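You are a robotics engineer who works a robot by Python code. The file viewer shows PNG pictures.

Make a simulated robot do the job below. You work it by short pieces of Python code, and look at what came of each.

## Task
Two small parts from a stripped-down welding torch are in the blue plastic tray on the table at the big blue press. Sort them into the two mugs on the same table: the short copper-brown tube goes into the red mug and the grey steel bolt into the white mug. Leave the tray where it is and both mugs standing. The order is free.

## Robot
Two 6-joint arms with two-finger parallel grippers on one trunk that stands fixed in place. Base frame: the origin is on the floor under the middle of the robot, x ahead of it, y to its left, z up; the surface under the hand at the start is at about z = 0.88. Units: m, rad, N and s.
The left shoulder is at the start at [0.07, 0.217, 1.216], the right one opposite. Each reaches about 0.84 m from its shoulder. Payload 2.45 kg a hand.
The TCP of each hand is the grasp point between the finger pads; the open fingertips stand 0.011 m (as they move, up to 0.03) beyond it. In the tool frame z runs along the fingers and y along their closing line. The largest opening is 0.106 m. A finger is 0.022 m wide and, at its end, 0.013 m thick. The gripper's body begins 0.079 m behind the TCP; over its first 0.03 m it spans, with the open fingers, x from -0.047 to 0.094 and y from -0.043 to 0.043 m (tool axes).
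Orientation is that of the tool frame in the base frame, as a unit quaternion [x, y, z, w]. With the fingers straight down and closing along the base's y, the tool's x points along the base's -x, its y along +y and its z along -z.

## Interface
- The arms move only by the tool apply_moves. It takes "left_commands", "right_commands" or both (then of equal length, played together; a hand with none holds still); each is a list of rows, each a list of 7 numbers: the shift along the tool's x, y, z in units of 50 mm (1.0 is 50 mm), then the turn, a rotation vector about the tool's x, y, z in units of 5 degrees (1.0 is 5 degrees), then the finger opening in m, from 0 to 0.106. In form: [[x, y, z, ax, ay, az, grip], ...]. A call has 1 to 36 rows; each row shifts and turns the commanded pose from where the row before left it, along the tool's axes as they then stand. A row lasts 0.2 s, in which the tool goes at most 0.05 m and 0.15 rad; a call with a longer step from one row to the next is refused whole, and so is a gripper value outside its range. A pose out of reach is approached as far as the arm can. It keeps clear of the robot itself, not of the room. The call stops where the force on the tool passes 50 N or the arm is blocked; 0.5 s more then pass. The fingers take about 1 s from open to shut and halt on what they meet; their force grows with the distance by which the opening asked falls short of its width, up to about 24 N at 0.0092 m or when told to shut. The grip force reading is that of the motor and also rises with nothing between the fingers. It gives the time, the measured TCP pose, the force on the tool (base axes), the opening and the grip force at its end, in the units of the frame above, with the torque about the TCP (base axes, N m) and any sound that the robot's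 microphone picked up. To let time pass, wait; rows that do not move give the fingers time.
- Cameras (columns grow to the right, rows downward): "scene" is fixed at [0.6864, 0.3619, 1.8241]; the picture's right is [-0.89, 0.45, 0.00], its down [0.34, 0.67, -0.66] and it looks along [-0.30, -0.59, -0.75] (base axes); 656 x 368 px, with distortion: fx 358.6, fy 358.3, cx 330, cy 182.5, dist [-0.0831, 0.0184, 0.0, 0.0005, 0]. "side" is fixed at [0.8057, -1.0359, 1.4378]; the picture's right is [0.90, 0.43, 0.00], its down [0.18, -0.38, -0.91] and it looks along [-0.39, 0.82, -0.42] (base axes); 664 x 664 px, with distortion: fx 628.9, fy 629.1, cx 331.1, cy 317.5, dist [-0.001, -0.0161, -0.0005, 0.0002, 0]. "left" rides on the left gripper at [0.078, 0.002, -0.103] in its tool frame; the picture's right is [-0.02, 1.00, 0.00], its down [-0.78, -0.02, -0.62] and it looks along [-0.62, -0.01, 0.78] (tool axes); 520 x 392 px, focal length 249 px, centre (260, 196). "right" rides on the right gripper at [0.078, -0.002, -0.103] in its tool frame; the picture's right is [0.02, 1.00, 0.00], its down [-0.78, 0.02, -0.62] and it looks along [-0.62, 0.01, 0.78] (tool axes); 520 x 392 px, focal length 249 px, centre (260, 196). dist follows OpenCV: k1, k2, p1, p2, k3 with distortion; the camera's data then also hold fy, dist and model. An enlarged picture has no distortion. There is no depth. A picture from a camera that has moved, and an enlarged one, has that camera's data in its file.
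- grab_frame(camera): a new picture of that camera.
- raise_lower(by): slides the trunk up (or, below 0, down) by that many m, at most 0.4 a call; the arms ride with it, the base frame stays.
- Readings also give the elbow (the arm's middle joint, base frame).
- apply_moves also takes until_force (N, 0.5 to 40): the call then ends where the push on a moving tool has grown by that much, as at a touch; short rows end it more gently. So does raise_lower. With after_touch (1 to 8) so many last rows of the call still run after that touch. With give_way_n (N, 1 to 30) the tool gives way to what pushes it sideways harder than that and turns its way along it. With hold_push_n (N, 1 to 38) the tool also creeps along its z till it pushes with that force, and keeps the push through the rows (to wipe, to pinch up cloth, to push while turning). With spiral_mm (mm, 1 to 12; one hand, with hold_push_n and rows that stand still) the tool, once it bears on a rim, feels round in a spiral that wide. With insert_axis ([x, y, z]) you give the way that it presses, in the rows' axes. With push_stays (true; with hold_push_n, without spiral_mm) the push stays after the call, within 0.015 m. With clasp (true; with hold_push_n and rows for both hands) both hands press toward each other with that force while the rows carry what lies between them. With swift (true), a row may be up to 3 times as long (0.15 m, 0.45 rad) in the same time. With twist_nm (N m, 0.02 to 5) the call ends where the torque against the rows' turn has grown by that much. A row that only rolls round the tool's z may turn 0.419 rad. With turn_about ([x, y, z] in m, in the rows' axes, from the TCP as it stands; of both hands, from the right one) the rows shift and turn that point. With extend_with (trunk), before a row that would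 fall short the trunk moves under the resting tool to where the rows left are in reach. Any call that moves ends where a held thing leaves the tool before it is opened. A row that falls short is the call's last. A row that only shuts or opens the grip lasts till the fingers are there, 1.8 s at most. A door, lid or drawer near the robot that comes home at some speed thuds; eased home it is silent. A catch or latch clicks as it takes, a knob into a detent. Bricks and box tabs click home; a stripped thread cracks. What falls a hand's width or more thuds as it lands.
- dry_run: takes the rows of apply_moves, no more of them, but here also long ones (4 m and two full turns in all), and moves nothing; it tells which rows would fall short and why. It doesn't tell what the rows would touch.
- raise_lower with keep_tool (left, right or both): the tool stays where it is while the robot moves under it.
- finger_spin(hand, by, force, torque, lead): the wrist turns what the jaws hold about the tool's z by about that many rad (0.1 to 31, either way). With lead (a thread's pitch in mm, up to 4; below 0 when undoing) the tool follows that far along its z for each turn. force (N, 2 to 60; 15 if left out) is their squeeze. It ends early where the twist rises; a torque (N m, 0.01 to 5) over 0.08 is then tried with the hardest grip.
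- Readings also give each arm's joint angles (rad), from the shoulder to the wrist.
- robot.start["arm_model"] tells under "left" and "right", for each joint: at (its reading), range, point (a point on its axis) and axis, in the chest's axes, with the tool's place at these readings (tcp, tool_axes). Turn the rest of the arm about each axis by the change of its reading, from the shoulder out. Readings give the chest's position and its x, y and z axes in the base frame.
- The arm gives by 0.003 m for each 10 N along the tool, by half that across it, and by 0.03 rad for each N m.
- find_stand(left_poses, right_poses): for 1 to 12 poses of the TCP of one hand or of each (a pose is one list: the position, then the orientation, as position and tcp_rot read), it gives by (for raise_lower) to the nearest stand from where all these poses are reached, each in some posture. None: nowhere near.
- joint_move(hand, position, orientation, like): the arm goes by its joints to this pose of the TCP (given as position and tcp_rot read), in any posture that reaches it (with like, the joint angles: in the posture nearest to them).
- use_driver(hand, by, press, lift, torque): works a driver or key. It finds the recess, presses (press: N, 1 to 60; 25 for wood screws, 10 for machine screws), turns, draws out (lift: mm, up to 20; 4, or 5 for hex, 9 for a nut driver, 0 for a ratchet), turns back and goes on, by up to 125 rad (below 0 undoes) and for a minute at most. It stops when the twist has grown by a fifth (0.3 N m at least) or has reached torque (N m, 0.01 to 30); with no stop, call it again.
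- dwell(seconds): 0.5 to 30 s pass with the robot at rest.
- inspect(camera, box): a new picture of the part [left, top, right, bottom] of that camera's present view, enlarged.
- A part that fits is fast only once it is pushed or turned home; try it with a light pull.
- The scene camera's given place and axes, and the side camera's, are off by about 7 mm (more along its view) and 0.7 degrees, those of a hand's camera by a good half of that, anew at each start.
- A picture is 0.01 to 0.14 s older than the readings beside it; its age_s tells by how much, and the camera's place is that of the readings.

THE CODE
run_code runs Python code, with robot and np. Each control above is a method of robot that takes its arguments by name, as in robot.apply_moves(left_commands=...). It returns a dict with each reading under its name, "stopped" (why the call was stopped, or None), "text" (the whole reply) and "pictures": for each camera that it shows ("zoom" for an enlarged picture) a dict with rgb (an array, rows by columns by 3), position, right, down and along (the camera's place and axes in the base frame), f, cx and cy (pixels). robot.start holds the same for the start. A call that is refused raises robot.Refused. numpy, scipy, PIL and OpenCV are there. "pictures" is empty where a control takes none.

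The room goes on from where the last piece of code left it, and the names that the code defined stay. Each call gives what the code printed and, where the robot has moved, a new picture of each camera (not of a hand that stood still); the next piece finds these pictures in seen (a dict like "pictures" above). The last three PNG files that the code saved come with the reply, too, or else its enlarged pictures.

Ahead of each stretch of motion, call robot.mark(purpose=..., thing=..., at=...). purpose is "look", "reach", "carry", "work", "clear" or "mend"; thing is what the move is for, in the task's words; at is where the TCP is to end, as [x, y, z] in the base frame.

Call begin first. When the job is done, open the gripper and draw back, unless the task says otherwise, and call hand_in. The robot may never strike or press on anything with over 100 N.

Request:
begin()

```text
The code runs in /workdir/runs/start0.
time_s: 0.0
left_position: [0.3077, 0.302, 1.1965]
left_tcp_rot: [0.001, 1.0, 0.0, 0.0]
left_ft_force: [-0.6, 0.2, -0.4]
left_wrist_torque: [0.0, 0.01, -0.02]
left_width: 0.1062
left_finger_force: 0.0
left_joint angles: [0.443, 2.313, 0.0, 2.255, 2.41, -1.517, 0.485]
left_elbow: [0.0122, 0.4389, 1.4096]
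right_position: [0.3696, -0.5084, 1.1988]
right_tcp_rot: [0.0, 1.0, 0.0, -0.001]
right_ft_force: [0.2, -0.6, 0.1]
right_wrist_torque: [0.01, -0.02, 0.01]
right_width: 0.1061
right_finger_force: 0.0
right_joint angles: [0.426, 1.773, 0.0, 1.663, 1.813, -1.976, 0.098]
right_elbow: [0.0726, -0.5097, 1.2829]
trunk travel left (down, up): [-0.689, 0.251]
chest position: [0.0022, -0.0013, 1.2169]
chest axes: [[1.0, 0.0, -0.0015], [0.0, 1.0, 0.0006], [0.0015, -0.0006, 1.0]]
at 0 s; pictures: scene, right, left, side
```

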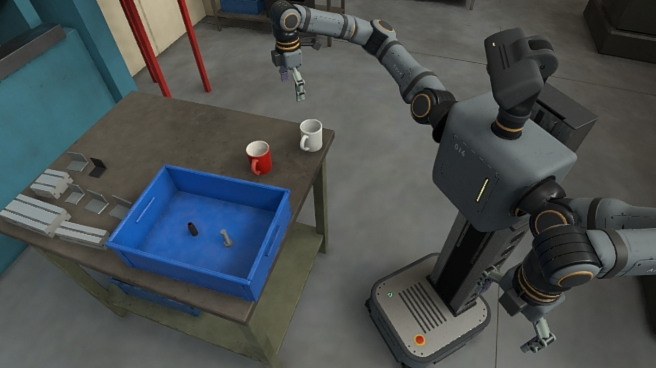

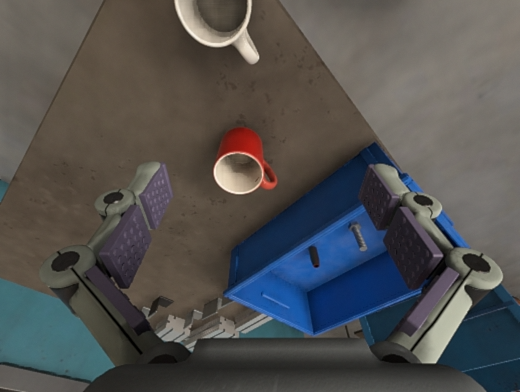

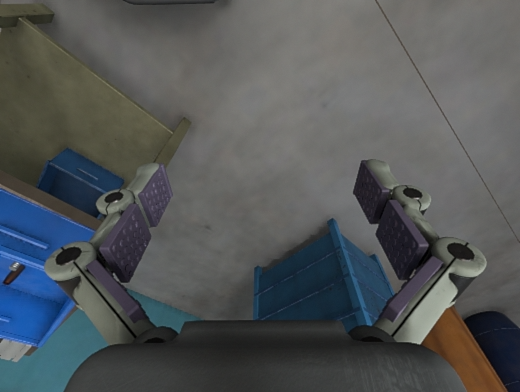

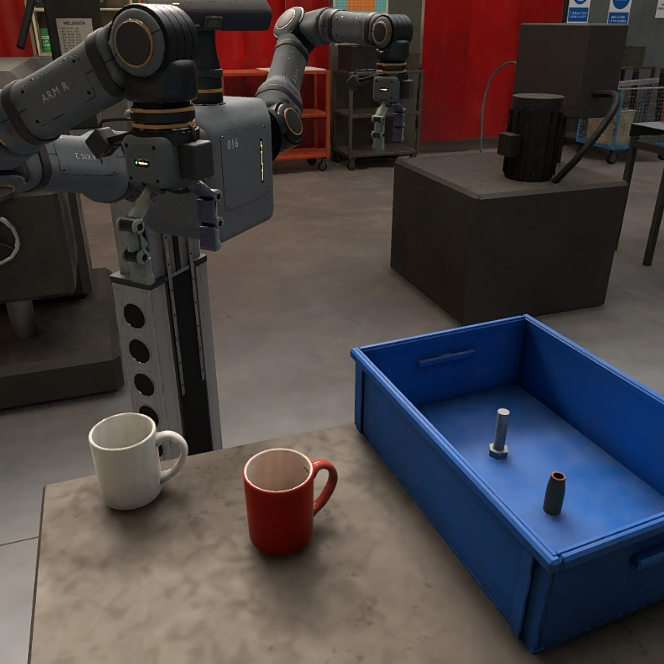

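```python
import numpy as np
from PIL import Image
print(robot.start.keys())
for k,v in robot.start['pictures'].items():
    print(k,{a:(b if a!='rgb' else b.shape) for a,b in v.items()})
print(robot.start['arm_model'])
z1=robot.inspect(camera='side',box=[460,390,600,530])
z2=robot.inspect(camera='scene',box=[170,200,250,260])
z3=robot.inspect(camera='right',box=[295,205,385,285])
for z in (z1,z2,z3):
    print(z['text']); print({a:(b if a!='rgb' else b.shape) for a,b in z['pictures']['zoom'].items()})
```

```text
dict_keys(['stopped', 'text', 'time_s', 'left_position', 'left_tcp_rot', 'left_ft_force', 'left_wrist_torque', 'left_width', 'left_finger_force', 'left_joint angles', 'left_elbow', 'right_position', 'right_tcp_rot', 'right_ft_force', 'right_wrist_torque', 'right_width', 'right_finger_force', 'right_joint angles', 'right_elbow', 'trunk travel left (down, up)', 'chest position', 'chest axes', 'pictures', 'arm_model'])
scene {'position': array([0.6864, 0.3619, 1.8241]), 'right': array([-0.8935,  0.4491,  0.    ]), 'down': array([ 0.338 ,  0.6724, -0.6585]), 'along': array([-0.2957, -0.5884, -0.7526]), 'f': 358.6, 'cx': 330.0, 'cy': 182.5, 'fy': 358.3, 'dist': array([-0.0831,  0.0184,  0.    ,  0.0005,  0.    ]), 'model': 'radial', 'age_s': 0.026, 'rgb': (368, 656, 3)}
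right {'position': array([ 0.2915, -0.511 ,  1.3021]), 'right': array([-0.0214,  0.9998,  0.0013]), 'down': array([0.785 , 0.016 , 0.6193]), 'along': array([ 0.6191,  0.0143, -0.7852]), 'f': 249.4, 'cx': 260.0, 'cy': 196.0, 'age_s': 0.053, 'rgb': (392, 520, 3)}
left {'position': array([0.23  , 0.3041, 1.3016]), 'right': array([ 0.0224,  0.9998, -0.0013]), 'down': array([ 0.7835, -0.0167,  0.6212]), 'along': array([ 0.6211, -0.0149, -0.7836]), 'f': 249.4, 'cx': 260.0, 'cy': 196.0, 'age_s': 0.032, 'rgb': (392, 520, 3)}
side {'position': array([ 0.8057, -1.0359,  1.4378]), 'right': array([0.9033, 0.429 , 0.    ]), 'down': array([ 0.1803, -0.3797, -0.9074]), 'along': array([-0.3893,  0.8196, -0.4204]), 'f': 628.9, 'cx': 331.1, 'cy': 317.5, 'fy': 629.1, 'dist': array([-0.001 , -0.0161, -0.0005,  0.0002,  0.    ]), 'model': 'radial', 'age_s': 0.035, 'rgb': (664, 664, 3)}
{'left': {'at': [0.44314, 2.31204, 0.0, 2.25497, 2.41082, -1.51687, 0.48573], 'range': [[-1.15192, 2.96706], [-0.40143, 2.56563], [0.0, 0.0], [0.03491, 2.51327], [-2.86234, 2.86234], [-2.00713, 0.95993], [-3.00197, 3.00197]], 'point': [[0.0682, 0.1484, 0.0004], [0.0682, 0.2175, 0.0004], [0.0423, 0.2833, 0.0548], [0.0085, 0.4371, 0.1944], [0.1098, 0.4059, 0.2111], [0.3034, 0.3037, 0.1998], [0.3035, 0.3037, 0.1448]], 'axis': [[0.0, -1.0, 0.0006], [0.9027, 0.0003, 0.4302], [0.0, 0.0, 0.0], [0.3173, 0.6748, -0.6663], [-0.8832, 0.4662, 0.0516], [-0.4668, -0.8844, -0.0003], [-0.0022, 0.0008, 1.0]], 'slides': [False, False, False, False, False, False, False], 'tcp': [0.3039, 0.3035, -0.0172], 'tool_axes': [[-1.0, 0.0, -0.0022], [0.0, 1.0, -0.0008], [0.0022, -0.0008, -1.0]]}, 'right': {'at': [0.42551, 1.77413, 0.0, 1.66312, 1.81375, -1.97536, 0.09844], 'range': [[-1.15192, 2.96706], [-0.40143, 2.56563], [0.0, 0.0], [0.03491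, 2.51327], [-2.86234, 2.86234], [-2.00713, 0.95993], [-3.00197, 3.00197]], 'point': [[0.0682, -0.1469, 0.0006], [0.0682, -0.2159, 0.0007], [0.0607, -0.3033, 0.0171], [0.0702, -0.5073, 0.0678], [0.1646, -0.5268, 0.1152], [0.3649, -0.507, 0.2018], [0.3651, -0.507, 0.1468]], 'axis': [[0.0, -1.0, 0.0006], [-0.9102, -0.0003, -0.4141], [0.0, 0.0, 0.0], [-0.4056, 0.2025, 0.8913], [0.914, 0.0905, 0.3954], [0.0982, -0.9952, 0.0008], [0.0019, -0.0006, -1.0]], 'slides': [False, False, False, False, False, False, False], 'tcp': [0.3654, -0.5071, -0.0152], 'tool_axes': [[-1.0, 0.0, -0.0019], [0.0, 1.0, -0.0006], [0.0019, -0.0006, -1.0]]}}
4.73 times; it has an f, cx and cy of its own
{'position': array([ 0.8057, -1.0359,  1.4378]), 'right': array([0.9033, 0.429 , 0.    ]), 'down': array([ 0.1803, -0.3797, -0.9074]), 'along': array([-0.3893,  0.8196, -0.4204]), 'f': 2973.1, 'cx': -609.3, 'cy': -342.8, 'age_s': 0.035, 'rgb': (664, 664, 3)}
6.06 times; it has an f, cx and cy of its own
{'position': array([0.6864, 0.3619, 1.8241]), 'right': array([-0.8935,  0.4491,  0.    ]), 'down': array([ 0.338 ,  0.6724, -0.6585]), 'along': array([-0.2957, -0.5884, -0.7526]), 'f': 2172.8, 'cx': 1066.7, 'cy': -106.9, 'age_s': 0.026, 'rgb': (373, 656, 3)}
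4.90 times; it has an f, cx and cy of its own
{'position': array([ 0.2915, -0.511 ,  1.3021]), 'right': array([-0.0214,  0.9998,  0.0013]), 'down': array([0.785 , 0.016 , 0.6193]), 'along': array([ 0.6191,  0.0143, -0.7852]), 'f': 1221.9, 'cx': -132.0, 'cy': -44.1, 'age_s': 0.053, 'rgb': (392, 520, 3)}
at 0 s; pictures: 002_zoom.png, 003_zoom.png, 004_zoom.png
```

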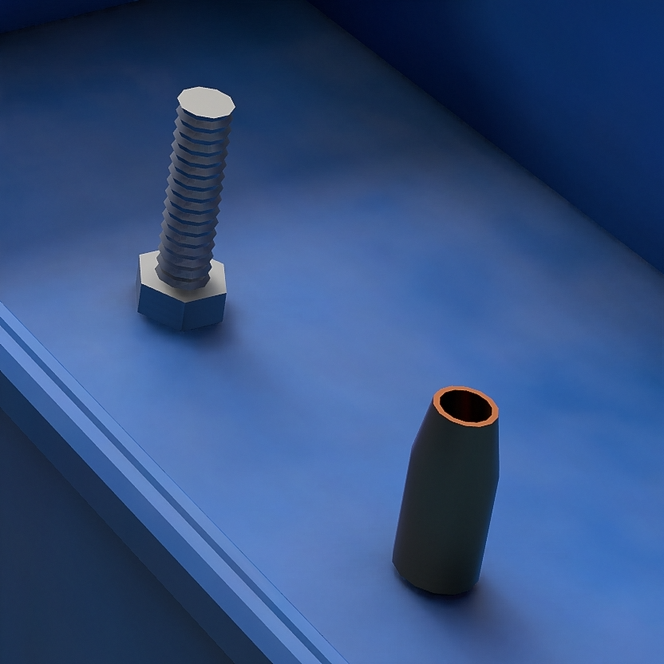

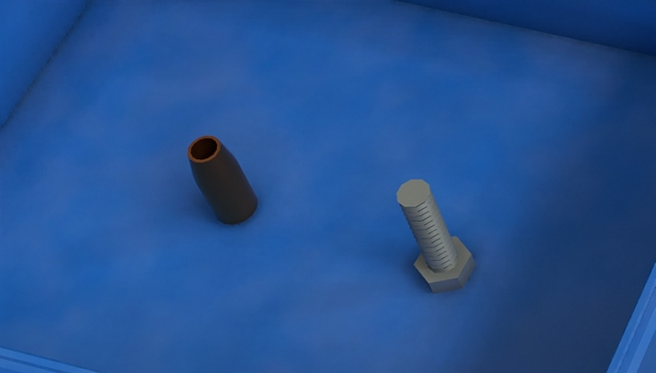

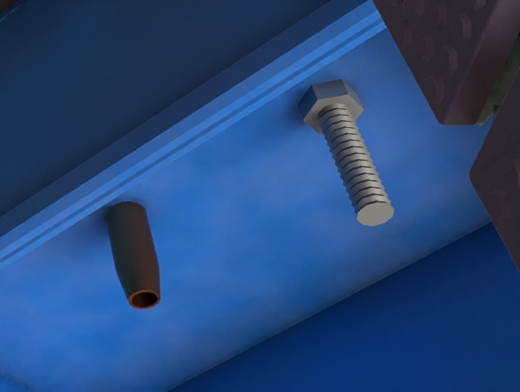

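```python
import cv2
from scipy.spatial.transform import Rotation as R
def ray(p,u,v):
    if 'dist' in p:
        K=np.array([[p['f'],0,p['cx']],[0,p['fy'],p['cy']],[0,0,1]])
        x,y=cv2.undistortPoints(np.array([[[u,v]]],float),K,np.array(p['dist']))[0,0]
    else:
        x,y=(u-p['cx'])/p['f'],(v-p['cy'])/p['f']
    d=x*p['right']+y*p['down']+p['along']
    return np.array(p['position']),d/np.linalg.norm(d)
def tri(rays):
    A=np.zeros((3,3));b=np.zeros(3)
    for o,d in rays:
        M=np.eye(3)-np.outer(d,d);A+=M;b+=M@o
    X=np.linalg.solve(A,b)
    return X,[round(float(np.linalg.norm(np.cross(X-o,d))),4) for o,d in rays]
def onz(r,z):
    o,d=r; return o+d*(z-o[2])/d[2]
def proj(p,X):
    d=np.array(X)-p['position']; x=d@p['right']/(d@p['along']); y=d@p['down']/(d@p['along'])
    if 'dist' in p:
        k=p['dist'];r2=x*x+y*y;s=1+k[0]*r2+k[1]*r2*r2
        x,y=x*s+2*k[2]*x*y+k[3]*(r2+2*x*x),y*s+k[2]*(r2+2*y*y)+2*k[3]*x*y
    return np.array([p['cx']+p['f']*x,p['cy']+p.get('fy',p['f'])*y])
np.set_printoptions(precision=4,suppress=True)
Z=[z['pictures']['zoom'] for z in (z1,z2,z3)]
print('bolt top',tri([ray(Z[0],206,102),ray(Z[1],413,193),ray(Z[2],375,214)]))
print('tube top',tri([ray(Z[0],465.5,406),ray(Z[1],204,149),ray(Z[2],144,298.5)]))
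print('bolt head top',tri([ray(Z[0],183,275),ray(Z[1],444,260),ray(Z[2],334,112)]))
print('tube bot',tri([ray(Z[0],436,570),ray(Z[1],236,205),ray(Z[2],126,213)]))
m1=robot.inspect(camera='side',box=[70,380,350,580])
m2=robot.inspect(camera='scene',box=[230,110,350,185])
m3=robot.inspect(camera='right',box=[130,0,330,205])
M=[z['pictures']['zoom'] for z in (m1,m2,m3)]
```

```text
bolt top (array([ 0.7056, -0.2822,  0.9589]), [0.003, 0.0025, 0.0044])
tube top (array([ 0.7907, -0.3661,  0.9412]), [0.0025, 0.0025, 0.004])
bolt head top (array([ 0.7047, -0.2821,  0.8983]), [0.0036, 0.0024, 0.0044])
tube bot (array([ 0.7902, -0.367 ,  0.8886]), [0.0029, 0.003, 0.0043])
at 0 s; pictures: 005_zoom.png, 006_zoom.png, 007_zoom.png
```

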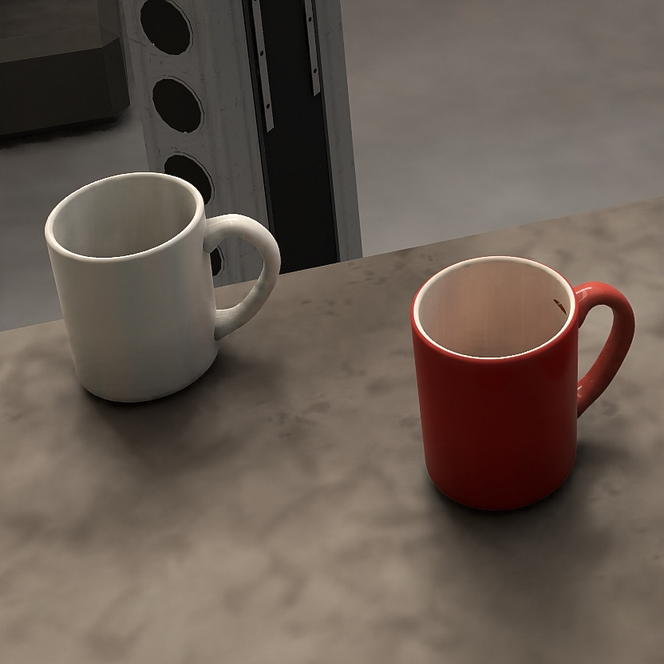

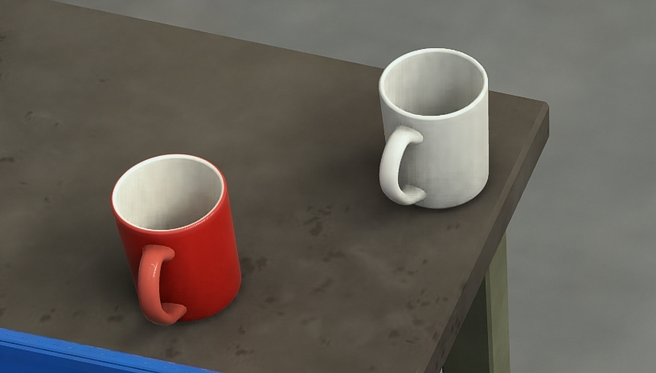

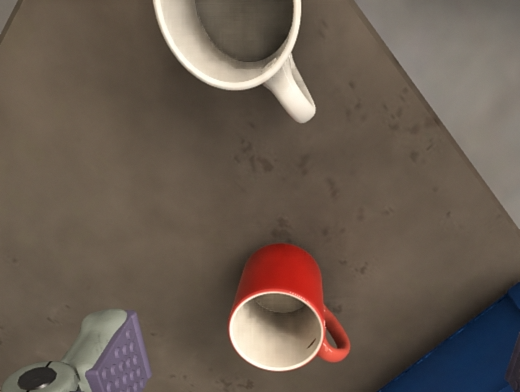

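```python
S=robot.start['pictures']
print('red rim',tri([ray(M[0],495,307),ray(M[1],168,193),ray(M[2],277,330)]))
print('white rim',tri([ray(M[0],124.5,216),ray(M[1],433.5,83)]))
print('red rim2',tri([ray(M[0],495,307),ray(M[1],168,193)]))
t1=robot.inspect(camera='side',box=[335,300,664,664])
t2=robot.inspect(camera='scene',box=[85,150,315,315])
t3=robot.inspect(camera='right',box=[205,125,475,350])
T=[z['pictures']['zoom'] for z in (t1,t2,t3)]
```

```text
red rim (array([ 0.505 , -0.5416,  0.9805]), [0.0002, 0.0051, 0.0051])
white rim (array([ 0.2971, -0.5654,  0.9856]), [0.0002, 0.0002])
red rim2 (array([ 0.5077, -0.5448,  0.9831]), [0.0009, 0.0009])
at 0 s; pictures: 008_zoom.png, 009_zoom.png, 010_zoom.png
```

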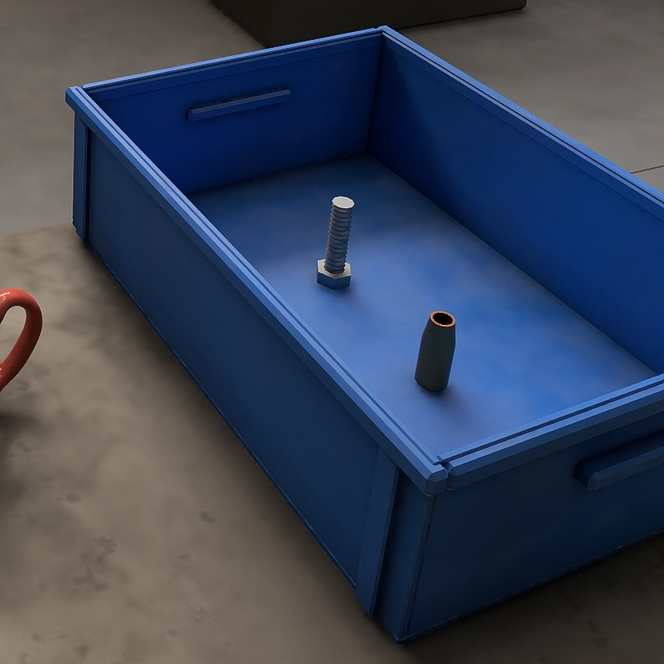

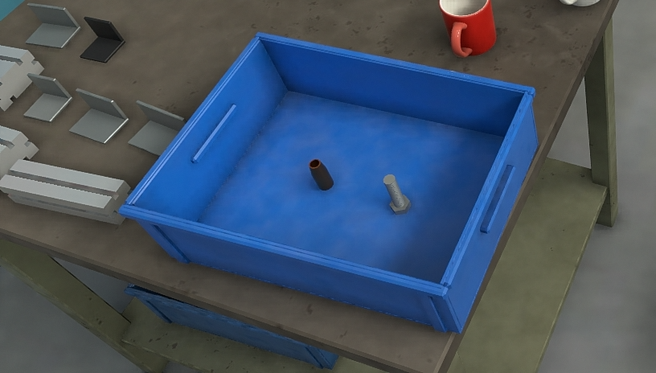

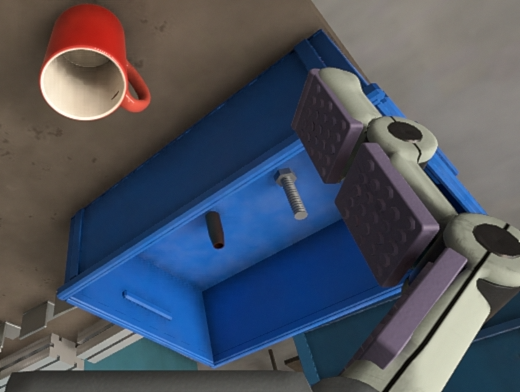

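```python
A,e=tri([ray(T[0],70,90),ray(T[1],534,89)]);print('near-right',A,e)
B,e=tri([ray(T[0],437,475),ray(T[1],258,35),ray(T[2],58,295)]);print('far-right',B,e)
C,e=tri([ray(T[0],385,27),ray(T[1],446,292)]);print('near-left',C,e)
D,e=tri([ray(T[1],121,210),ray(T[2],214,367)]);print('far-left',D,e)
print(np.linalg.norm(A-B),np.linalg.norm(A-C),np.linalg.norm(D-B),np.linalg.norm(D-C))
print('floor corner',tri([ray(T[1],287,91),ray(T[0],400,635)]))
print('floor corner',tri([ray(T[1],199,224),ray(T[2],203,290)]))
# mug sizes
for name,p,pts,z in [('red',M[0],[(413,315),(577,300),(490,256),(500,359)],0.983),('white',M[0],[(45,228),(205,205),(135,172),(115,262)],0.985),('red',M[1],[(111,198),(226,185),(172,153),(160,234)],0.983),('white',M[1],[(379,83),(488,83),(433,48),(433,119)],0.985)]:
    P=np.array([onz(ray(p,*q),z) for q in pts]);print(name,P.mean(0),np.linalg.norm(P[0]-P[1]),np.linalg.norm(P[2]-P[3]))
def size(p,X,px): return px*((np.array(X)-p['position'])@p['along'])/p['f']
print('bolt d',size(Z[0],[0.7056,-0.2822,0.9589],57),'head',size(Z[0],[0.7056,-0.2822,0.9],90))
print('tube d top',size(Z[0],[0.79,-0.366,0.941],66),'body',size(Z[0],[0.79,-0.366,0.91],89))
def Rt(az,tilt,roll=0):
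    # tool z leans by tilt toward azimuth az
    R0=R.from_quat([0,1,0,0])
    return R.from_euler('z',az,degrees=True)*R.from_euler('y',-tilt,degrees=True)*R0*R.from_euler('z',roll,degrees=True)
print(Rt(0,30).as_matrix())
for name,X,az in [('bolt',[0.7056,-0.2822,0.94],-6),('tube',[0.79,-0.366,0.92],-12)]:
    for tilt in (0,10,20,30,35,40,45,50):
        r=robot.find_stand(right_poses=[list(X)+list(Rt(az,tilt).as_quat())])
        print(name,tilt,r['text'])
```

```text
near-right [ 0.489  -0.2975  1.015 ] [0.0007, 0.0007]
far-right [ 0.8071 -0.579   1.0068] [0.002, 0.0027, 0.0036]
near-left [ 0.692  -0.0678  1.0152] [0.003, 0.003]
far-left [ 1.0077 -0.3505  1.006 ] [0.0019, 0.0019]
0.4248160288262612 0.3065197380607602 0.30412706178439153 0.4238952067391136
floor corner (array([ 0.806 , -0.5729,  0.8876]), [0.001, 0.001])
floor corner (array([ 0.9522, -0.3621,  0.9101]), [0.0037, 0.0037])
red [ 0.5064 -0.5439  0.983 ] 0.07824666265067091 0.07768388039197392
white [ 0.2972 -0.5644  0.985 ] 0.07976972394971177 0.08132401090222985
red [ 0.5086 -0.5455  0.983 ] 0.07886345476888923 0.08113550485652037
white [ 0.2967 -0.5665  0.985 ] 0.07988639527853866 0.08021035472060056
bolt d 0.016450091678719185 head 0.026723396892132795
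tube d top 0.01696044762032895 body 0.02326103263596919
[[-0.866  0.     0.5  ]
 [ 0.     1.     0.   ]
 [-0.5    0.    -0.866]]
bolt 0 by: None
bolt 10 by: None
bolt 20 by: 0.0
bolt 30 by: -0.1
bolt 35 by: -0.1
bolt 40 by: -0.1
bolt 45 by: 0.0
bolt 50 by: 0.0
tube 0 by: None
tube 10 by: None
tube 20 by: None
tube 30 by: None
tube 35 by: None
tube 40 by: None
tube 45 by: -0.1
tube 50 by: -0.1
at 0 s; pictures: scene, side
```

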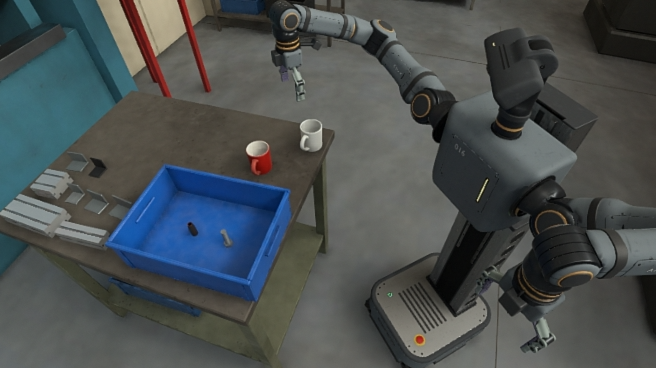

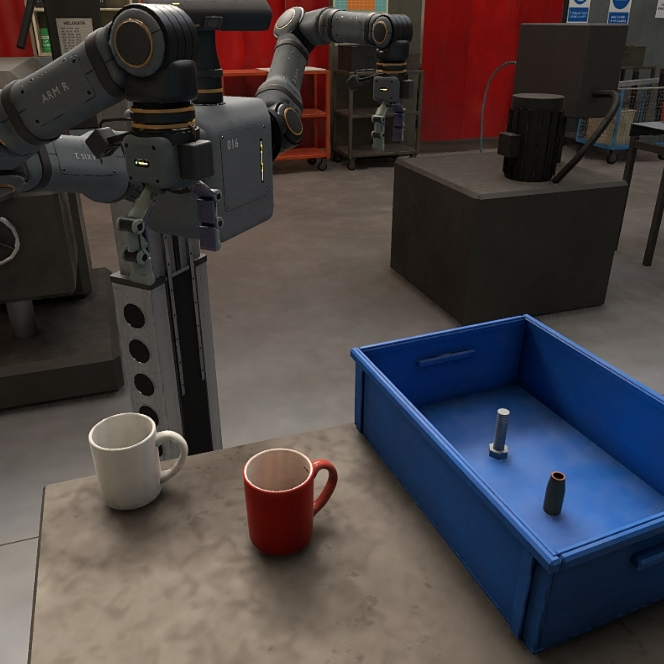

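```python
g1=robot.inspect(camera='side',box=[0,0,300,300])
g2=robot.inspect(camera='side',box=[310,0,470,160])
g3=robot.inspect(camera='scene',box=[250,0,470,125])
G=[z['pictures']['zoom'] for z in (g1,g2,g3)]
AM=robot.start['arm_model']['right']
chest0=np.array(robot.start['chest position']); CA=np.array(robot.start['chest axes']).T
def fk(q,dz=0.0,chest=None):
    Rm=np.eye(3);t=np.zeros(3);pts=[]
    for i in range(7):
        p=np.array(AM['point'][i]);a=np.array(AM['axis'][i])
        pts.append(Rm@p+t)
        if np.linalg.norm(a)>0:
            Ri=R.from_rotvec(a/np.linalg.norm(a)*(q[i]-AM['at'][i])).as_matrix()
            t=t+Rm@(p-Ri@p);Rm=Rm@Ri
    tcp=Rm@np.array(AM['tcp'])+t; ax=Rm@np.array(AM['tool_axes']).T
    c=(chest0+[0,0,dz]) if chest is None else np.array(chest)
    return CA@tcp+c, CA@ax, np.array([CA@p+c for p in pts])
print(fk(robot.start['right_joint angles']))
from scipy.optimize import least_squares
idx=[0,1,3,4,5,6]
lo=np.array([AM['range'][i][0] for i in idx]);hi=np.array([AM['range'][i][1] for i in idx])
def full(x):
    q=np.zeros(7);q[idx]=x;return q
def ik(X,Rr,dz,q0):
    def f(x):
        p,ax,_=fk(full(x),dz)
        return np.r_[p-X,0.2*(R.from_matrix(ax)*Rr.inv()).as_rotvec()]
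    s=least_squares(f,np.clip(np.array(q0)[idx],lo+1e-4,hi-1e-4),bounds=(lo,hi))
    return full(s.x),np.linalg.norm(s.fun)
rng=np.random.default_rng(0)
def allik(X,Rr,dz,n=25):
    out=[]
    for k in range(n):
        q,e=ik(np.array(X),Rr,dz,full(rng.uniform(lo,hi)))
        if e<1e-4 and not any(np.abs(q-o).max()<0.02 for o in out): out.append(q)
    return out
for name,X,az,tilt in [('bolt',[0.7056,-0.2822,0.943],-6,25),('tube',[0.79,-0.366,0.922],-12,45)]:
  for dz in (0,-0.05,-0.1):
    for roll in (0,180):
        for q in allik(X,Rt(az,tilt,roll),dz):
            P=fk(q,dz)[2]
            print(name,dz,roll,q.round(2),'elbow',P[3].round(3),'wrist',P[5].round(3))
```

```text
(array([ 0.3676, -0.5084,  1.2007]), array([[-1.    , -0.0005,  0.0003],
       [-0.0005,  1.    ,  0.0003],
       [-0.0003,  0.0003, -1.    ]]), array([[ 0.0704, -0.1482,  1.2173],
       [ 0.0704, -0.2172,  1.2174],
       [ 0.063 , -0.3046,  1.2336],
       [ 0.0726, -0.5087,  1.284 ],
       [ 0.1671, -0.5283,  1.3313],
       [ 0.3674, -0.5085,  1.4177],
       [ 0.3676, -0.5085,  1.3627]]))
bolt 0 0 [ 0.82  0.12  0.    1.15  0.07 -1.54  0.05] elbow [ 0.307 -0.253  1.039] wrist [ 0.614 -0.273  1.14 ]
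bolt -0.05 0 [ 0.9   0.12  0.    1.19  0.07 -1.65  0.04] elbow [ 0.32  -0.254  1.007] wrist [ 0.614 -0.273  1.14 ]
bolt -0.1 0 [ 0.99  0.12  0.    1.19  0.06 -1.74  0.04] elbow [ 0.333 -0.254  0.98 ] wrist [ 0.614 -0.273  1.14 ]
tube 0 0 [ 0.93  0.21  0.    0.75  0.08 -0.9   0.07] elbow [ 0.321 -0.28   1.066] wrist [ 0.64  -0.334  1.075]
tube -0.05 0 [ 0.96  0.22  0.    0.86  0.08 -1.04  0.07] elbow [ 0.324 -0.283  1.024] wrist [ 0.64  -0.334  1.075]
tube -0.1 0 [ 1.01  0.23  0.    0.91  0.08 -1.15  0.06] elbow [ 0.332 -0.284  0.989] wrist [ 0.64  -0.334  1.075]
at 0 s; pictures: 028_zoom.png, 029_zoom.png, 030_zoom.png
```

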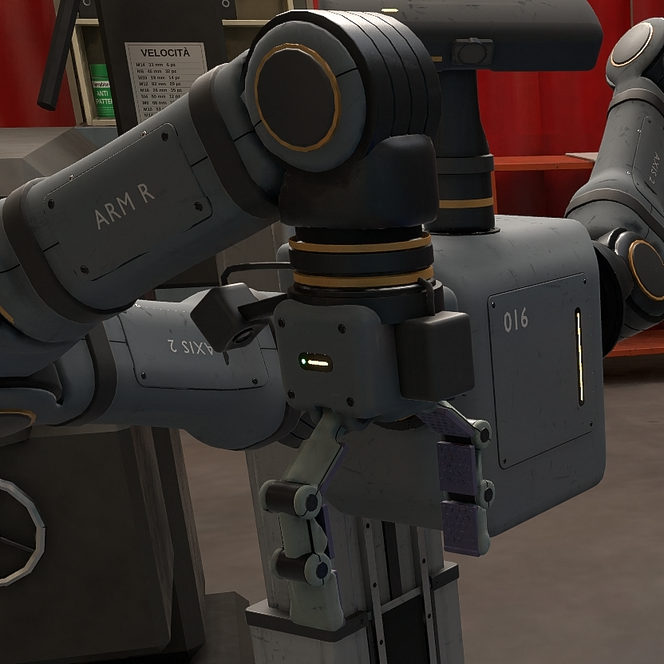

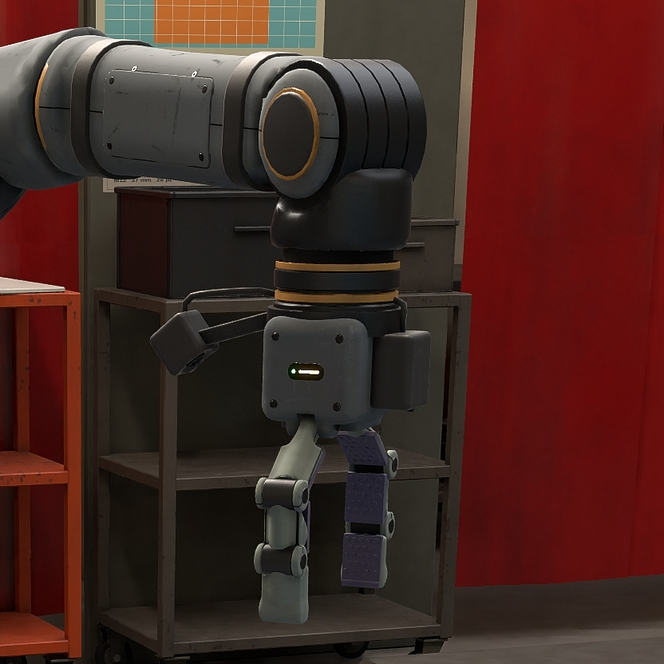

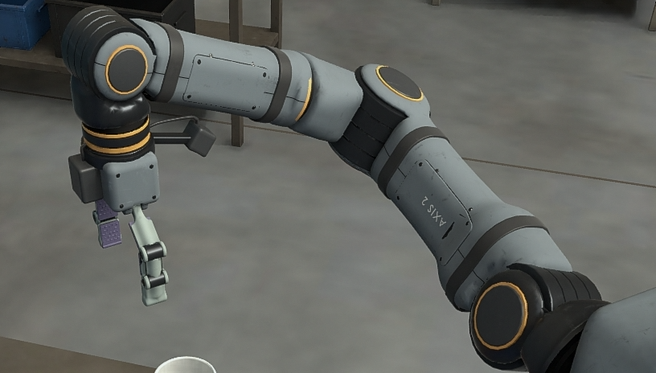

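```python
f1=robot.inspect(camera='right',box=[20,140,220,360])
f2=robot.inspect(camera='right',box=[320,140,520,360])
f3=robot.inspect(camera='side',box=[80,110,240,290])
F=[z['pictures']['zoom'] for z in (f1,f2,f3)]
for p in F: print(p['rgb'].shape,p['f'],p['cx'],p['cy'])
```

```text
(392, 520, 3) 444.3 463.3 99.8
(392, 520, 3) 444.3 56.7 99.8
(664, 664, 3) 2318.6 963.3 765.2
at 0 s; pictures: 031_zoom.png, 032_zoom.png, 033_zoom.png
```

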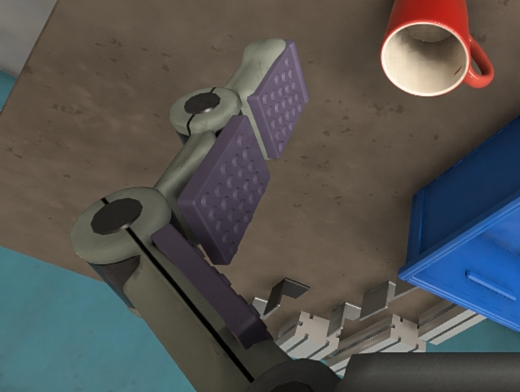

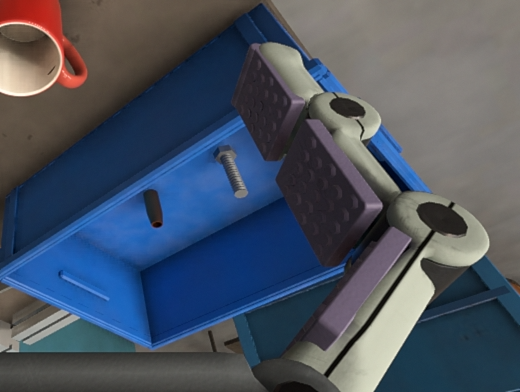

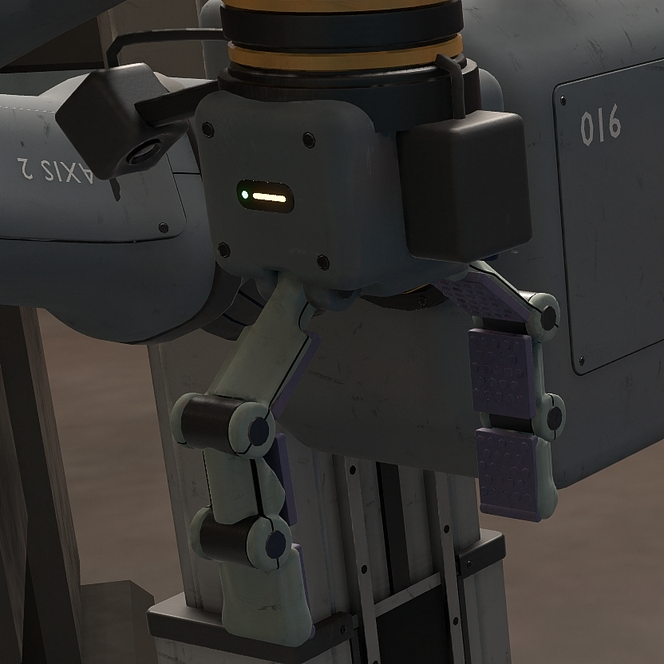

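```python
p0=np.array(robot.start['right_position']);R0=R.from_quat(robot.start['right_tcp_rot'])
def toolray(p,u,v,pos=p0,rot=R0):
    o,d=ray(p,u,v);return rot.inv().apply(o-pos),rot.inv().apply(d)
def onax(r,i,val):
    o,d=r;return o+d*(val-o[i])/d[i]
print('left finger (y-)')
for n,uv in [('tip +x',(292,42)),('tip -x',(308,99)),('pad base +x',(256,96)),('pad base -x',(277,159)),('mid pad base +x',(190,207)),('midpad base -x',(227,264))]:
    print(n,onax(toolray(F[0],*uv),1,-0.053))
print('right finger (y+)')
for n,uv in [('tip +x',(250,46)),('tip -x',(232,102)),('pad base +x',(293,99)),('pad base -x',(267,160)),('mid pad base +x',(369,207)),('midpad base -x',(324,267))]:
    print(n,onax(toolray(F[1],*uv),1,0.053))
for n,p,uv in [('j1 L',F[0],(202,102)),('j1 L outer',F[0],(169,112)),('j2 L',F[0],(117,215)),('j2 L outer',F[0],(71,232)),('j1 R',F[1],(347,107)),('j1 R outer',F[1],(381,120)),('j2 R',F[1],(442,218)),('j2 R outer',F[1],(490,238)),('tip outer R',F[1],(290,50))]:
    print(n,onax(toolray(p,*uv),0,0.014 if 'outer' not in n else 0.011))
print('side')
for n,uv in [('tip +x',(481,512)),('tip -x',(538,521)),('pad base +x',(477,431)),('pad base -x',(534,436))]:
    print(n,onax(toolray(F[2],*uv),1,0.053))
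for n,uv in [('cam lens',(144,153)),('cam low',(100,180)),('cam back',(55,112)),('cam top',(100,68))]:
    print(n,onax(toolray(F[2],*uv),1,-0.002 if 'lens' in n else -0.015))
```

```text
left finger (y-)
tip +x [ 0.0072 -0.053   0.0137]
tip -x [-0.0159 -0.053   0.015 ]
pad base +x [ 0.0088 -0.053  -0.0151]
pad base -x [-0.0135 -0.053  -0.0153]
mid pad base +x [ 0.0088 -0.053  -0.0495]
midpad base -x [-0.0125 -0.053  -0.0484]
right finger (y+)
tip +x [0.0141 0.053  0.0036]
tip -x [-0.0055  0.053   0.003 ]
pad base +x [ 0.0164  0.053  -0.0233]
pad base -x [-0.0031  0.053  -0.0238]
mid pad base +x [ 0.017   0.053  -0.0543]
midpad base -x [-0.0024  0.053  -0.054 ]
j1 L [ 0.014  -0.0605 -0.0243]
j1 L outer [ 0.011  -0.069  -0.0244]
j2 L [ 0.014  -0.0608 -0.0554]
j2 L outer [ 0.011  -0.0692 -0.0568]
j1 R [ 0.014   0.0667 -0.0229]
j1 R outer [ 0.011   0.0756 -0.0238]
j2 R [ 0.014   0.0677 -0.0541]
j2 R outer [ 0.011   0.0767 -0.0561]
tip outer R [0.011  0.0668 0.0069]
side
tip +x [0.0128 0.053  0.0027]
tip -x [-0.0094  0.053   0.0025]
pad base +x [ 0.0115  0.053  -0.0246]
pad base -x [-0.0105  0.053  -0.0259]
cam lens [ 0.0813 -0.002  -0.1152]
cam low [ 0.0871 -0.015  -0.109 ]
cam back [ 0.1006 -0.015  -0.1275]
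cam top [ 0.0805 -0.015  -0.1411]
at 0 s; pictures: none, as the robot has not moved
```

```python
from scipy.spatial.transform import Slerp
def bez(P,s):
    P=[np.array(p,float) for p in P]
    while len(P)>1: P=[(1-s)*a+s*b for a,b in zip(P[:-1],P[1:])]
    return P[0]
def smooth(t): 
    t=np.clip(t,0,1); return t*t*(3-2*t)
def path(ctrl,Ra,Rb,ga,gb,vmax=0.042,rwin=(0,1),gwin=(0,1),nmin=4,ramp=0.3):
    ss=np.linspace(0,1,400);pts=np.array([bez(ctrl,s) for s in ss])
    L=np.r_[0,np.cumsum(np.linalg.norm(np.diff(pts,axis=0),axis=1))]
    sl=Slerp([0,1],R.concatenate([Ra,Rb]))
    tt=np.linspace(0,1,400);v=smooth(tt/ramp)*smooth((1-tt)/ramp)*0.9+0.1;c=np.r_[0,np.cumsum((v[1:]+v[:-1])/2)];c/=c[-1]
    for n in range(nmin,80):
        f=np.interp(np.arange(0,n+1)/n,tt,c)
        out=[(np.array([np.interp(x*L[-1],L,pts[:,i]) for i in range(3)]),sl(float(smooth((x-rwin[0])/(rwin[1]-rwin[0])) if rwin!=(0,1) else min(x,1))),ga+(gb-ga)*float(np.clip((x-gwin[0])/(gwin[1]-gwin[0]),0,1))) for x in f]
        if max(np.linalg.norm(a[0]-b[0]) for a,b in zip(out[:-1],out[1:]))<=vmax and max((a[1].inv()*b[1]).magnitude() for a,b in zip(out[:-1],out[1:]))<=0.12: break
    return out
def rows(po):
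    return [[*(a[1].inv().apply(b[0]-a[0])/0.05),*(np.degrees((a[1].inv()*b[1]).as_rotvec())/5),float(b[2])] for a,b in zip(po[:-1],po[1:])]
rim=np.array([a+(b-a)*t for a,b in [(A,B),(B,D),(D,C),(C,A)] for t in np.linspace(0,1,60)])
def segd(P,a,b):
    t=np.clip((P-a)@(b-a)/((b-a)@(b-a)),0,1);return np.linalg.norm(P-(a+t[:,None]*(b-a)),axis=1).min()
def check(po,q,dz=0):
    for X,Rr,g in po:
        q,e=ik(X,Rr,dz,q);P=fk(q,dz)[2]
        cam=X+Rr.apply([0.085,0,-0.118])
        print(X.round(3),'err %.4f'%e,q[idx].round(2),'rim gap: forearm %.3f hand %.3f cam %.3f camz %.3f'%(segd(rim,P[4],P[5])-0.04,segd(rim,P[5],X)-0.05,np.linalg.norm(rim-cam,axis=1).min()-0.025,cam[2]-0.025))
    return q
bolt_top=np.array([0.7056,-0.2822,0.9589]);tube_top=np.array([0.7907,-0.3661,0.9412])
Rb=Rt(-6,20); zb=Rb.apply([0,0,1])
gb=bolt_top-[0,0,0.012]-0.019*zb
pre=gb-0.065*zb
po=path([p0,p0+[0.15,0.11,0.0],pre-0.08*zb,pre],R0,Rb,0.106,0.05,gwin=(0.2,0.8))
q=check(po,robot.start['right_joint angles'])
print(robot.dry_run(right_commands=rows(po))['text'])
for name,X in [('white',[0.297,-0.565,0.98]),('white hi',[0.297,-0.565,1.1]),('red',[0.506,-0.543,0.985]),('red hi',[0.506,-0.543,1.08])]:
    for az,tilt in [(-6,0),(-40,0),(-6,20),(-30,20),(-55,20),(-35,10)]:
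        print(name,az,tilt,[x[idx].round(2) for x in allik(X,Rt(az,tilt),0,8)])
```

```text
[ 0.37  -0.508  1.199] err 0.0000 [ 0.4   1.79  1.66  1.83 -1.95  0.09] rim gap: forearm 0.426 hand 0.251 cam 0.396 camz 1.292
[ 0.374 -0.505  1.199] err 0.0000 [ 0.36  1.84  1.66  1.87 -1.9   0.09] rim gap: forearm 0.424 hand 0.246 cam 0.392 camz 1.292
[ 0.385 -0.497  1.198] err 0.0000 [ 0.27  1.94  1.66  1.96 -1.8   0.09] rim gap: forearm 0.418 hand 0.236 cam 0.383 camz 1.290
[ 0.405 -0.482  1.197] err 0.0000 [ 0.15  2.07  1.65  2.08 -1.65  0.08] rim gap: forearm 0.406 hand 0.217 cam 0.365 camz 1.287
[ 0.433 -0.461  1.193] err 0.0000 [ 0.02  2.22  1.64  2.21 -1.49  0.07] rim gap: forearm 0.390 hand 0.190 cam 0.339 camz 1.281
[ 0.464 -0.436  1.186] err 0.0000 [-0.1   2.36  1.62  2.35 -1.34  0.07] rim gap: forearm 0.370 hand 0.160 cam 0.309 camz 1.271
[ 0.495 -0.412  1.177] err 0.0000 [-0.21  2.49  1.6   2.47 -1.22  0.06] rim gap: forearm 0.351 hand 0.133 cam 0.279 camz 1.258
[ 0.524 -0.388  1.164] err 0.0063 [-0.28  2.57  1.59  2.56 -1.09  0.06] rim gap: forearm 0.330 hand 0.107 cam 0.250 camz 1.243
[ 0.554 -0.364  1.15 ] err 0.0251 [-0.31  2.57  1.63  2.6  -0.95  0.06] rim gap: forearm 0.308 hand 0.087 cam 0.221 camz 1.225
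[ 0.582 -0.341  1.132] err 0.0433 [-0.35  2.57  1.66  2.64 -0.8   0.05] rim gap: forearm 0.283 hand 0.073 cam 0.192 camz 1.204
[ 0.609 -0.32   1.112] err 0.0612 [-0.4   2.57  1.68  2.7  -0.65  0.02] rim gap: forearm 0.254 hand 0.067 cam 0.165 camz 1.180
[ 0.635 -0.301  1.088] err 0.0783 [-0.47  2.57  1.7   2.78 -0.51 -0.05] rim gap: forearm 0.224 hand 0.071 cam 0.139 camz 1.153
[ 0.656 -0.287  1.064] err 0.0924 [-0.53  2.57  1.71  2.86 -0.39 -0.14] rim gap: forearm 0.195 hand 0.071 cam 0.112 camz 1.125
[ 0.669 -0.281  1.043] err 0.1009 [-0.57  2.57  1.73  2.86 -0.29 -0.14] rim gap: forearm 0.174 hand 0.064 cam 0.090 camz 1.102
[ 0.675 -0.279  1.031] err 0.1044 [-0.59  2.57  1.73  2.86 -0.25 -0.15] rim gap: forearm 0.163 hand 0.058 cam 0.078 camz 1.088
[ 0.677 -0.279  1.026] err 0.1054 [-0.61  2.57  1.73  2.86 -0.23 -0.15] rim gap: forearm 0.158 hand 0.055 cam 0.073 camz 1.083
right hand would fall short: row 7, 8, 9, 10, 11, 12 (row 7: joint 2 at its end (1 is at the shoulder); short by 0.012 m and 0.0 rad; another posture of the arm reaches the last pose; with extend_with the robot looks for a place from which the rows are in reach)
white -6 0 []
white -40 0 []
white -6 20 []
white -30 20 []
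white -55 20 []
white -35 10 []
white hi -6 0 []
white hi -40 0 []
white hi -6 20 []
white hi -30 20 []
white hi -55 20 []
white hi -35 10 []
red -6 0 [array([-0.78,  2.31,  1.21,  2.49, -1.06, -0.2 ])]
red -40 0 []
red -6 20 [array([-0.33,  1.84,  1.56,  1.81, -0.9 ,  0.11])]
red -30 20 [array([-0.4 ,  1.96,  1.62,  1.7 , -0.87,  0.7 ]), array([-0.4 ,  1.96,  1.62, -1.44,  0.87, -2.44])]
red -55 20 [array([ 0.39,  0.99,  1.6 ,  0.7 , -1.77,  0.9 ]), array([-0.54,  2.16,  1.6 , -1.38,  0.86, -1.92]), array([-0.53,  2.16,  1.6 ,  1.76, -0.86,  1.22])]
red -35 10 [array([ 0.51,  0.96,  1.43,  0.82, -1.84,  0.46]), array([-0.6 ,  2.18,  1.43, -0.99,  0.9 , -2.6 ])]
red hi -6 0 [array([-0.6 ,  2.33,  1.17,  2.47, -1.27, -0.19])]
red hi -40 0 [array([-0.6 ,  2.33,  1.17,  2.47, -1.27,  0.4 ])]
red hi -6 20 [array([ 0.49,  1.24,  1.54,  1.2 , -1.7 ,  0.07]), array([-0.12,  1.9 ,  1.54,  1.88, -1.11,  0.09])]
red hi -30 20 [array([ 0.54,  1.14,  1.6 ,  0.97, -1.82,  0.48])]
red hi -55 20 [array([-0.32,  2.18,  1.58,  1.85, -1.07,  1.1 ])]
red hi -35 10 [array([-0.4 ,  2.22,  1.4 ,  2.18, -1.12,  0.5 ])]
at 0 s; pictures: scene, side
```

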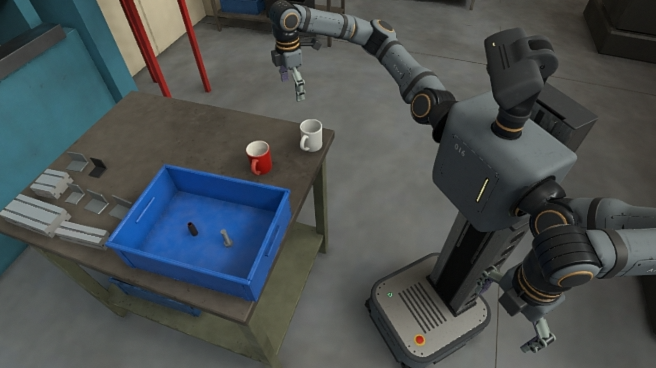

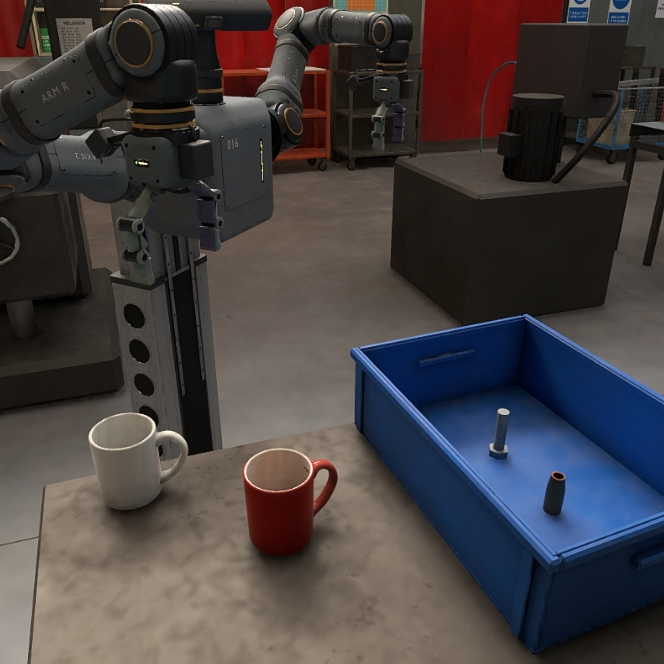

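```python
PT=np.array(AM['point']);AX=np.array([a/np.linalg.norm(a) if np.linalg.norm(a)>0 else a for a in np.array(AM['axis'])]);AT=np.array(AM['at'])
TA=R.from_matrix(np.array(AM['tool_axes']).T).as_matrix()
Sh=PT[1];W0=PT[5];wl=TA.T@(np.array(AM['tcp'])-W0)
def rot(a,t):
    K=np.array([[0,-a[2],a[1]],[a[2],0,-a[0]],[-a[1],a[0],0]]);return np.eye(3)+np.sin(t)*K+(1-np.cos(t))*K@K
def sp4(a,v,h,d):
    # h.rot(a,t)v=d
    c=(h@a)*(a@v);x=h@v-c;y=h@np.cross(a,v);r=np.hypot(x,y)
    if abs(d-c)>r: return []
    ph=np.arctan2(y,x);dl=np.arccos((d-c)/r);return [ph-dl,ph+dl]
def sp1(a,v,w):
    v=v-a*(a@v);w=w-a*(a@w);return np.arctan2(a@np.cross(v,w),v@w)
wrap=lambda t:(t+np.pi)%(2*np.pi)-np.pi
def aik(X,Rr,dz):
    Rc=CA.T@Rr.as_matrix();W=CA.T@(np.array(X)-chest0-[0,0,dz])-Rc@wl;out=[]
    v=W0-PT[3];h=PT[3]-Sh;r=W-Sh
    for t3 in sp4(AX[3],v,h,(r@r-v@v-h@h)/2):
        if wrap(t3+AT[3])<0.3: continue
        R3=rot(AX[3],t3);u=h+R3@v
        for t1 in sp4(AX[1],u,AX[0],AX[0]@r):
            R1=rot(AX[1],t1);t0=sp1(AX[0],R1@u,r)
            Rw=(rot(AX[0],t0)@R1@R3).T@Rc@TA.T
            for t5 in sp4(AX[5],AX[6],AX[4],AX[4]@Rw@AX[6]):
                R5=rot(AX[5],t5);t4=sp1(AX[4],R5@AX[6],Rw@AX[6]);R6=(rot(AX[4],t4)@R5).T@Rw
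                t6=sp1(AX[6],AX[5],R6@AX[5])
                q=wrap(AT+np.array([t0,t1,0,t3,t4,t5,t6]))
                if q[5]<0: out.append(q)
    return sorted(out,key=lambda q:q[1])
def marg(q): return min((q[idx]-lo).min(),(hi-q[idx]).min())
print([q.round(2) for q in aik(p0,R0,0)])
print('reach vs elbow',[(e,round(np.linalg.norm(PT[3]-Sh+rot(AX[3],e-AT[3])@(W0-PT[3])),4)) for e in (0.1,0.3,0.4,0.5,0.6,0.7,0.8,0.9)])
for name,m in [('white',np.array([0.297,-0.565,0.975]))]:
  for br in (0,1):
    for dz in (-0.4,-0.3,-0.2,-0.1,0,0.1,0.15,0.2,0.24):
        res=[]
        for tilt in (0,5,10,15,20,25):
            for az in (range(-180,180,15) if tilt else [0]):
                ms=[]
                for h in (0,0.05,0.1):
                    s=aik(m+[0,0,h],Rt(az,tilt),dz)
                    if len(s)<2: ms.append(-1);continue
                    q=s[0 if br==0 else -1].copy();q[6]=0
                    ms.append(min(marg(q),abs(s[-1][1]-s[0][1])/2))
                if min(ms)>0.05: res.append((tilt,az,round(float(min(ms)),2)))
        print(name,'down' if br==0 else 'up',dz,res)
```

```text
[array([ 0.77,  1.35,  0.  ,  1.66,  1.44, -2.36,  0.12]), array([ 0.4 ,  1.79,  0.  ,  1.66,  1.83, -1.95,  0.09])]
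reach vs elbow [(0.1, np.float64(0.6221)), (0.3, np.float64(0.6218)), (0.4, np.float64(0.6194)), (0.5, np.float64(0.6153)), (0.6, np.float64(0.6098)), (0.7, np.float64(0.6027)), (0.8, np.float64(0.5941)), (0.9, np.float64(0.5841))]
white down -0.4 []
white down -0.3 []
white down -0.2 []
white down -0.1 []
white down 0 []
white down 0.1 []
white down 0.15 []
white down 0.2 [(25, -180, 0.07), (25, 165, 0.13)]
white down 0.24 [(20, -180, 0.06), (20, 165, 0.11), (25, -180, 0.21), (25, -165, 0.24), (25, -150, 0.19), (25, 120, 0.14), (25, 135, 0.27), (25, 150, 0.23), (25, 165, 0.21)]
white up -0.4 [(20, -45, 0.05), (20, -30, 0.07), (25, -45, 0.07), (25, -30, 0.06), (25, -15, 0.05)]
white up -0.3 []
white up -0.2 []
white up -0.1 []
white up 0 []
white up 0.1 []
white up 0.15 []
white up 0.2 []
white up 0.24 []
at 0 s; pictures: none, as the robot has not moved
```

```python
def score(X,Rr,dz,br=0):
    s=aik(X,Rr,dz)
    if len(s)<2: return -1
    q=s[0 if br==0 else -1].copy();q[6]=0
    return min(marg(q),abs(s[-1][1]-s[0][1])/2)
m=np.array([0.297,-0.565,0.975])
azs=list(range(-180,181,20))
for dz in (0,0.1,0.17,0.25):
    for h in (0,0.09):
        print('dz',dz,'h',h,'   az:',' '.join('%4d'%a for a in azs))
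        for tilt in (0,10,20,30,40,50,60):
            print('   tilt %2d          '%tilt,' '.join(('%4d'%(100*s) if s>0 else '   .') for s in [score(m+[0,0,h]-0.019*Rt(a,tilt).apply([0,0,1]),Rt(a,tilt),dz) for a in azs])))
for h in (0,0.05,0.1):
    for az,tilt in [(0,0),(-57,0),(-57,20),(-90,30),(-90,45),(-120,30)]:
        print(h,az,tilt,robot.find_stand(right_poses=[list(m+[0,0,h])+list(Rt(az,tilt).as_quat())])['text'])
```

```text
Traceback (most recent call last):
  File "code10", line 13
    print('   tilt %2d          '%tilt,' '.join(('%4d'%(100*s) if s>0 else '   .') for s in [score(m+[0,0,h]-0.019*Rt(a,tilt).apply([0,0,1]),Rt(a,tilt),dz) for a in azs])))
                                                                                                                                                                           ^
SyntaxError: unmatched ')'
at 0 s; pictures: none, as the robot has not moved
```

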